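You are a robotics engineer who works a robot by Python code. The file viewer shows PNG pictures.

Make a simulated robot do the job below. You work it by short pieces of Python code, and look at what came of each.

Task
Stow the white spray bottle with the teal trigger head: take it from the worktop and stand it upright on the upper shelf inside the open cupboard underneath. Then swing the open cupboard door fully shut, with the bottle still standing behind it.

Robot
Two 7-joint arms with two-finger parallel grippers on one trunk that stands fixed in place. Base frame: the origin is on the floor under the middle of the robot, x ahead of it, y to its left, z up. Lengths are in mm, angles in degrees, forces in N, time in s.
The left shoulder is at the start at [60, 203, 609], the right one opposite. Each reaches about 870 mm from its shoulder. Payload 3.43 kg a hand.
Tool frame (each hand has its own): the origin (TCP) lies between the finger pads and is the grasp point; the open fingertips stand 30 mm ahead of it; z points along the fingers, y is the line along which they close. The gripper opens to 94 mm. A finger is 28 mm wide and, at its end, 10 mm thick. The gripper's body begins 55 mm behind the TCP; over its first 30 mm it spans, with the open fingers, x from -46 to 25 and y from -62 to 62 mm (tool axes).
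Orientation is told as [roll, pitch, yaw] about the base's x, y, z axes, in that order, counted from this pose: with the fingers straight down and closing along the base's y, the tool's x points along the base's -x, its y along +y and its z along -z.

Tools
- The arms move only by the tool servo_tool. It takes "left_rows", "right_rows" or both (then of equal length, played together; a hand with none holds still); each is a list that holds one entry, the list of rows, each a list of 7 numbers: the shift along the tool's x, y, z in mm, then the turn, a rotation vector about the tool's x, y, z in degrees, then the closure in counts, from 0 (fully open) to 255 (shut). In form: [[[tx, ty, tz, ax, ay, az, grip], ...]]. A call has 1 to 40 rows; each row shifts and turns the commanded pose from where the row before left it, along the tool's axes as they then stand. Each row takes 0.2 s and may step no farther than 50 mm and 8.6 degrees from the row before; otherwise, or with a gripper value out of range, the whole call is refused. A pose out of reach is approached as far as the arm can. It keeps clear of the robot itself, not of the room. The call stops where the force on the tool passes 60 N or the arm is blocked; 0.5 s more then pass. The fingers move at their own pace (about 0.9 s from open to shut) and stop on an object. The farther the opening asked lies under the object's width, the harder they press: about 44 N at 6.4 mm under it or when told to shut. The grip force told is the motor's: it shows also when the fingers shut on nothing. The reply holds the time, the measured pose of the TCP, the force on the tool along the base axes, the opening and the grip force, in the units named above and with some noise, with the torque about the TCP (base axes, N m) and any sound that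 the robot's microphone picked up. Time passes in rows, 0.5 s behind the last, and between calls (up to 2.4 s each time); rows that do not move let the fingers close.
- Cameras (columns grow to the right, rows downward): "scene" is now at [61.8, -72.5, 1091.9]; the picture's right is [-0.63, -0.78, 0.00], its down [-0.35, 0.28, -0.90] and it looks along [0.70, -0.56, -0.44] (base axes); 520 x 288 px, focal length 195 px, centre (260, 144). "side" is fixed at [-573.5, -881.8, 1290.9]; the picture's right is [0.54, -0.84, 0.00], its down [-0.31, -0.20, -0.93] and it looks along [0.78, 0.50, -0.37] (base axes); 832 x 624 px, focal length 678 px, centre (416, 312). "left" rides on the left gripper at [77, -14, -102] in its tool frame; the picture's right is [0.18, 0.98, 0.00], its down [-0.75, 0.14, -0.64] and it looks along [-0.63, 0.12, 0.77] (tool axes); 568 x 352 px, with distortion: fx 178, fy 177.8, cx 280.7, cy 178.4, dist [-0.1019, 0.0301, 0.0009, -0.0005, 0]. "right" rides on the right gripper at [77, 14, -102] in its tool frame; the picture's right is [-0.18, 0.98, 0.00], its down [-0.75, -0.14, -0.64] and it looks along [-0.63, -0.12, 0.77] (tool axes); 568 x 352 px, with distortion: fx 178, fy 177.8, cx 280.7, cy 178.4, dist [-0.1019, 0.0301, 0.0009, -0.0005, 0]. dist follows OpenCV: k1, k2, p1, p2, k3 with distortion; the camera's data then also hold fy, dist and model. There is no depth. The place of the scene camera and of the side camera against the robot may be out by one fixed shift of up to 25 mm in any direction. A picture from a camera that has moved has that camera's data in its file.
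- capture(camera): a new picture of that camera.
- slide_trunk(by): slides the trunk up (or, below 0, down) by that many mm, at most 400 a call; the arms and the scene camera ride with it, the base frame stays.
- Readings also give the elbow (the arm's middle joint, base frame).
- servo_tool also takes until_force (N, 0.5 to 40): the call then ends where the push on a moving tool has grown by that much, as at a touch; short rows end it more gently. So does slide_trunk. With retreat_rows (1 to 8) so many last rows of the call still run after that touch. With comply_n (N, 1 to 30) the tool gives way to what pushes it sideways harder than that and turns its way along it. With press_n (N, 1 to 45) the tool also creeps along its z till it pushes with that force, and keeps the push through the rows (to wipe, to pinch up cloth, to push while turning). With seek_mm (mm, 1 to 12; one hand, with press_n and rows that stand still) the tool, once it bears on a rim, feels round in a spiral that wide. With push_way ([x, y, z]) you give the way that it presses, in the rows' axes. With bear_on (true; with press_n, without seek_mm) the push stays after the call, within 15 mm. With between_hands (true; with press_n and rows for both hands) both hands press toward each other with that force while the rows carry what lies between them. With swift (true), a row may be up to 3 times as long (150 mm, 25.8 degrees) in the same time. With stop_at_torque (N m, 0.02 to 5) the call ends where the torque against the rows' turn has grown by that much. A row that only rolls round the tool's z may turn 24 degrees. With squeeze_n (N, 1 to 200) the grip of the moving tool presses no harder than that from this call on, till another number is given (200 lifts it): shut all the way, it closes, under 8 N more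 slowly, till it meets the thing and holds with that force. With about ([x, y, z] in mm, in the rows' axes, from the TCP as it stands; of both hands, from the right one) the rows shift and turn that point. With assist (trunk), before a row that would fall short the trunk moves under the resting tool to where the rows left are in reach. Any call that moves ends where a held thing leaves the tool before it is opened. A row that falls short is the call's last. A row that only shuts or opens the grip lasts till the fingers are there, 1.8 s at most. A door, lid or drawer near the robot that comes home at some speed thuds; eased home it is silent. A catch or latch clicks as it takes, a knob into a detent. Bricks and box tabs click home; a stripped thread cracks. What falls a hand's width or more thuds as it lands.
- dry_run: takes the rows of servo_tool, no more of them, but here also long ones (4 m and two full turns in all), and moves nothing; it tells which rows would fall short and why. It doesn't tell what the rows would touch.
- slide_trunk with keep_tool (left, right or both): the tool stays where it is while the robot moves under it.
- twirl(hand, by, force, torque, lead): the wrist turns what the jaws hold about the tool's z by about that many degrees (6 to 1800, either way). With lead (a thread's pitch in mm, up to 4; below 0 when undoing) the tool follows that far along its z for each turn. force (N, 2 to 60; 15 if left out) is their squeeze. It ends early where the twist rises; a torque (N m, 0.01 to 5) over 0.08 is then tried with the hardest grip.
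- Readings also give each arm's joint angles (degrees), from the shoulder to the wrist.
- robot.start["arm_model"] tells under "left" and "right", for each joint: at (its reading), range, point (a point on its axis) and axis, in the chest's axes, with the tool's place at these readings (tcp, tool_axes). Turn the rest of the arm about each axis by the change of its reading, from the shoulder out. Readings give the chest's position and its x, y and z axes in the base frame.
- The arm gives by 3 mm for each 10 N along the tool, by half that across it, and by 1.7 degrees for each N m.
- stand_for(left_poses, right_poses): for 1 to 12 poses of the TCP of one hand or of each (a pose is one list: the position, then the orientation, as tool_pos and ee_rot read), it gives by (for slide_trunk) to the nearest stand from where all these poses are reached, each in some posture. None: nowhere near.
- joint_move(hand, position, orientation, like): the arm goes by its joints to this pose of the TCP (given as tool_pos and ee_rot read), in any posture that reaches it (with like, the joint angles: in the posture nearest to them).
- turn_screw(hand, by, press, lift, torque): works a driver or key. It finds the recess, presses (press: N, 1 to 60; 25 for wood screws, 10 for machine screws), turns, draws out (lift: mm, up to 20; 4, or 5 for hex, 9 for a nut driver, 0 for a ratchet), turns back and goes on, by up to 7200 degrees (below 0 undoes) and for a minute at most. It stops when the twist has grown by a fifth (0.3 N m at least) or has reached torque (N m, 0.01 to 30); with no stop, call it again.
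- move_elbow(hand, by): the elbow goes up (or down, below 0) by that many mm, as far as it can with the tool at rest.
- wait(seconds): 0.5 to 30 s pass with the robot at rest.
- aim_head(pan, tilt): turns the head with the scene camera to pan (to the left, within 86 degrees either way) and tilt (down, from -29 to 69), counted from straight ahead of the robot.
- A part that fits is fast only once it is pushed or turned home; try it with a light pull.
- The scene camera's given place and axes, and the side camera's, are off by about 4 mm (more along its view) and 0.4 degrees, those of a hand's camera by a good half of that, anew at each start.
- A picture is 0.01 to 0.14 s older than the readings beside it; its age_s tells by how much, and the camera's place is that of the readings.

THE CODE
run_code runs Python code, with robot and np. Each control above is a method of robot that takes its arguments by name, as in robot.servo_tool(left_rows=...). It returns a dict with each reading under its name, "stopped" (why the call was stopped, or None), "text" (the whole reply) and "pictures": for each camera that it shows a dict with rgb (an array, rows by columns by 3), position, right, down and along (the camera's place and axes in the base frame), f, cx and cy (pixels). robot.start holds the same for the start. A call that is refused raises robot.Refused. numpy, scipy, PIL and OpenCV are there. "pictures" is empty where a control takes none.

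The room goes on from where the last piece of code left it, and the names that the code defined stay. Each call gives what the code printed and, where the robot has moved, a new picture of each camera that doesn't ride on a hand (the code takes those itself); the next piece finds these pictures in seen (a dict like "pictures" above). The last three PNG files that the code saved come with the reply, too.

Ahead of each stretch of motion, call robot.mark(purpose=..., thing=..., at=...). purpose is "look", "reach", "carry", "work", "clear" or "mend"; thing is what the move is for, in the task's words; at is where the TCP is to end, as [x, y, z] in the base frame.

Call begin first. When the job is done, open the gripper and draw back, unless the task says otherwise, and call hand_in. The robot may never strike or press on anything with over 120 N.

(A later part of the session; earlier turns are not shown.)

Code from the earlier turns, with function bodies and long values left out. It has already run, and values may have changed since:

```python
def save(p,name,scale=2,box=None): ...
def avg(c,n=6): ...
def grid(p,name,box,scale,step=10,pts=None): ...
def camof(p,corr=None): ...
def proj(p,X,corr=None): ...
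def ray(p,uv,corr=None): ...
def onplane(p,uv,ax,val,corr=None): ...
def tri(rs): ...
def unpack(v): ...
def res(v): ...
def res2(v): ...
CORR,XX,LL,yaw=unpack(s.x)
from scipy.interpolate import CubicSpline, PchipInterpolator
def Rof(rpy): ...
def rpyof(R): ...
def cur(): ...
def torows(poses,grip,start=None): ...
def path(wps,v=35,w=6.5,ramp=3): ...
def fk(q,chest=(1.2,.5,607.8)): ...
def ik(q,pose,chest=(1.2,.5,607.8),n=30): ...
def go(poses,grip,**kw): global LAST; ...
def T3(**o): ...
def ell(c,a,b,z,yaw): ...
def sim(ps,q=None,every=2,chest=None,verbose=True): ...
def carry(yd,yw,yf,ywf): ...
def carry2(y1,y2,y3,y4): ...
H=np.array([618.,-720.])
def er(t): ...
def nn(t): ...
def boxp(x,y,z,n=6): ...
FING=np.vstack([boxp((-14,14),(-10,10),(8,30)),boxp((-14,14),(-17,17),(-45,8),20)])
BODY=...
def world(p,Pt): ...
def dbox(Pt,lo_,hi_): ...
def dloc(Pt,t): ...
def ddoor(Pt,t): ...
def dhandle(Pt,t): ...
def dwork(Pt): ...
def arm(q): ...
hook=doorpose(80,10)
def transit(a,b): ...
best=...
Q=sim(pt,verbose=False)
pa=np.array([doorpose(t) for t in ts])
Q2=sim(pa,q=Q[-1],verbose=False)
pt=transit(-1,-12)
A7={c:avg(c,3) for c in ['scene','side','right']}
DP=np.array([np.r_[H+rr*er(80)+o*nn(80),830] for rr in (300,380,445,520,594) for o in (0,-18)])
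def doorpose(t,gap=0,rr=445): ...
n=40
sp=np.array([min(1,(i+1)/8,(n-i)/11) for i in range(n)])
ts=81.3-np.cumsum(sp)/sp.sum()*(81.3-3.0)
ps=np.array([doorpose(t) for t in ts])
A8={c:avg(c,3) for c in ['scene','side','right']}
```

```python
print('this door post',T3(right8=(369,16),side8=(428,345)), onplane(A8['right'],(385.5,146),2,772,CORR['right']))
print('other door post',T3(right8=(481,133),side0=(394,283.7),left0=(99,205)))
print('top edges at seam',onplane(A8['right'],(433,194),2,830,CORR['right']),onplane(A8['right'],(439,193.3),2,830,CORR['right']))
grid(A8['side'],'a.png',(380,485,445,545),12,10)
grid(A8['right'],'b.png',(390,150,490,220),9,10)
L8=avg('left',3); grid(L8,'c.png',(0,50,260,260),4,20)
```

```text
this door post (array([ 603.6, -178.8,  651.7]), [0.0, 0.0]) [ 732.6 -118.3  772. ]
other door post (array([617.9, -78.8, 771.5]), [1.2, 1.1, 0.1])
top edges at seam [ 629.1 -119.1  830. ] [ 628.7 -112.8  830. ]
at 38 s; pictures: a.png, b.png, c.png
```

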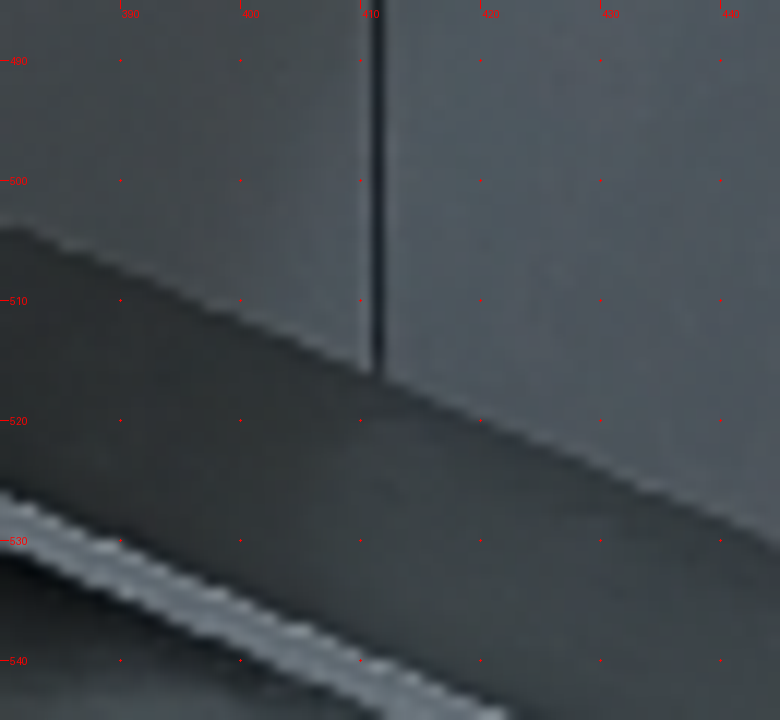

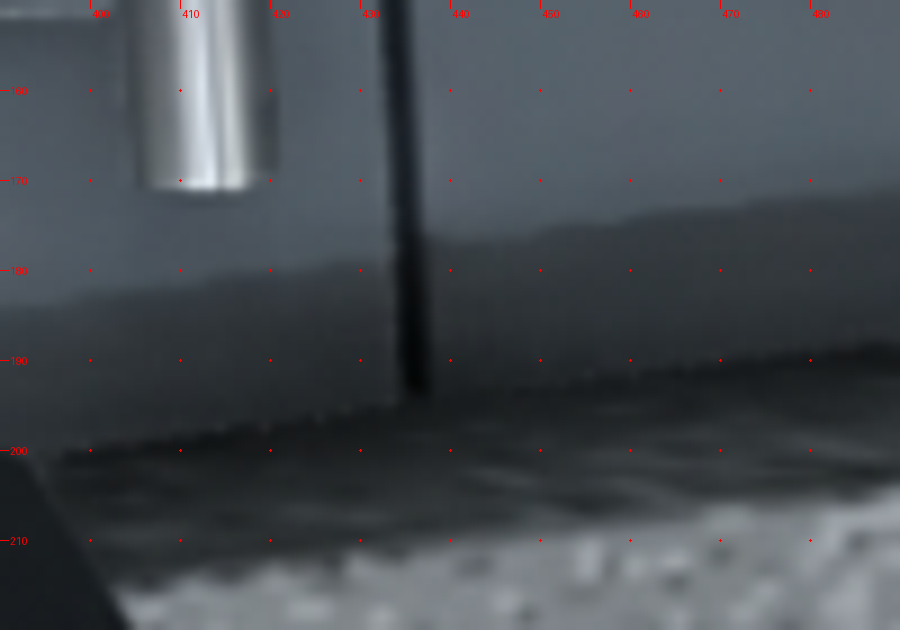

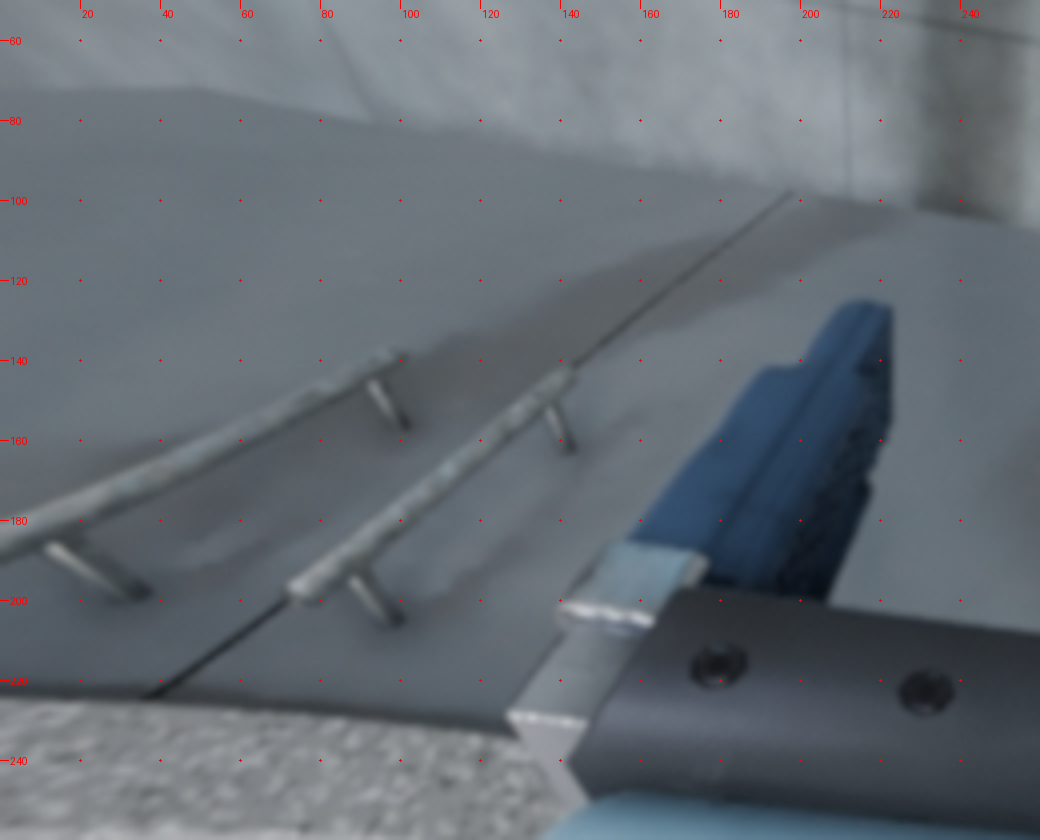

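```python
A8['left']=L8
a=T3(right8=(385.5,146),left8=(35,198)); b=T3(right8=(481,133),left8=(99,205)); c=T3(right8=(369,16),left8=(101.5,156.5),side8=(428,345))
print(a,b,c)
if abs(a[0][0]-b[0][0])<3:
    end=np.array([470,-275,825,0,-52,0.])
    robot.mark(purpose='clear',thing='cupboard door',at=[470,-275,825])
    r=go(path([cur(),end],v=24),0)
```

```text
(array([ 617.6, -172.5,  770.3]), [0.4, 0.4]) (array([617.1, -78.4, 771.2]), [0.4, 0.4]) (array([ 617.4, -171.4,  643.4]), [1.4, 0.3, 1.2])
clock: 39.4
right_tool_pos: [469.7, -273.8, 822.0]
right_ee_rot: [0.3, -52.3, 0.0]
right_wrist_force: [-0.3, 0.4, -0.2]
right_ft_torque: [0.0, -0.04, -0.02]
right_gripper_width: 94.1
right_gripper_force: 0.0
right_joint angles: [12.7, -18.6, 17.3, 112.9, -20.9, 34.2, 8.1]
right_elbow: [-10.6, -293.5, 933.9]
right joints allow a turn about the tool's z of: [230.0, -200.0]
trunk travel left (down, up): [-164.0, 86.0]
chest position: [0.7, -0.2, 607.8]
chest axes: [[1.0, 0.0, -0.0015], [0.0, 1.0, 0.0002], [0.0015, -0.0002, 1.0]]
head pan, tilt: [-38.9, 26.2]
at 39 s; pictures: scene, side
```

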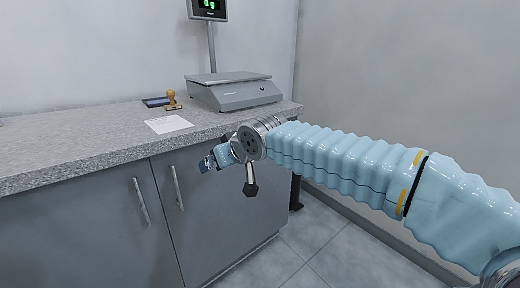

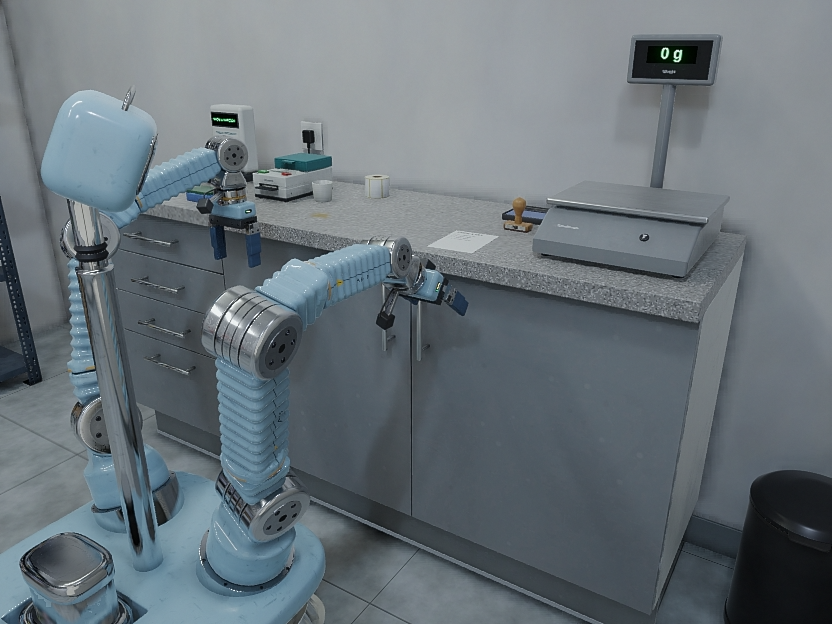

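Request:
hand_in()

```text
Handed in.
```

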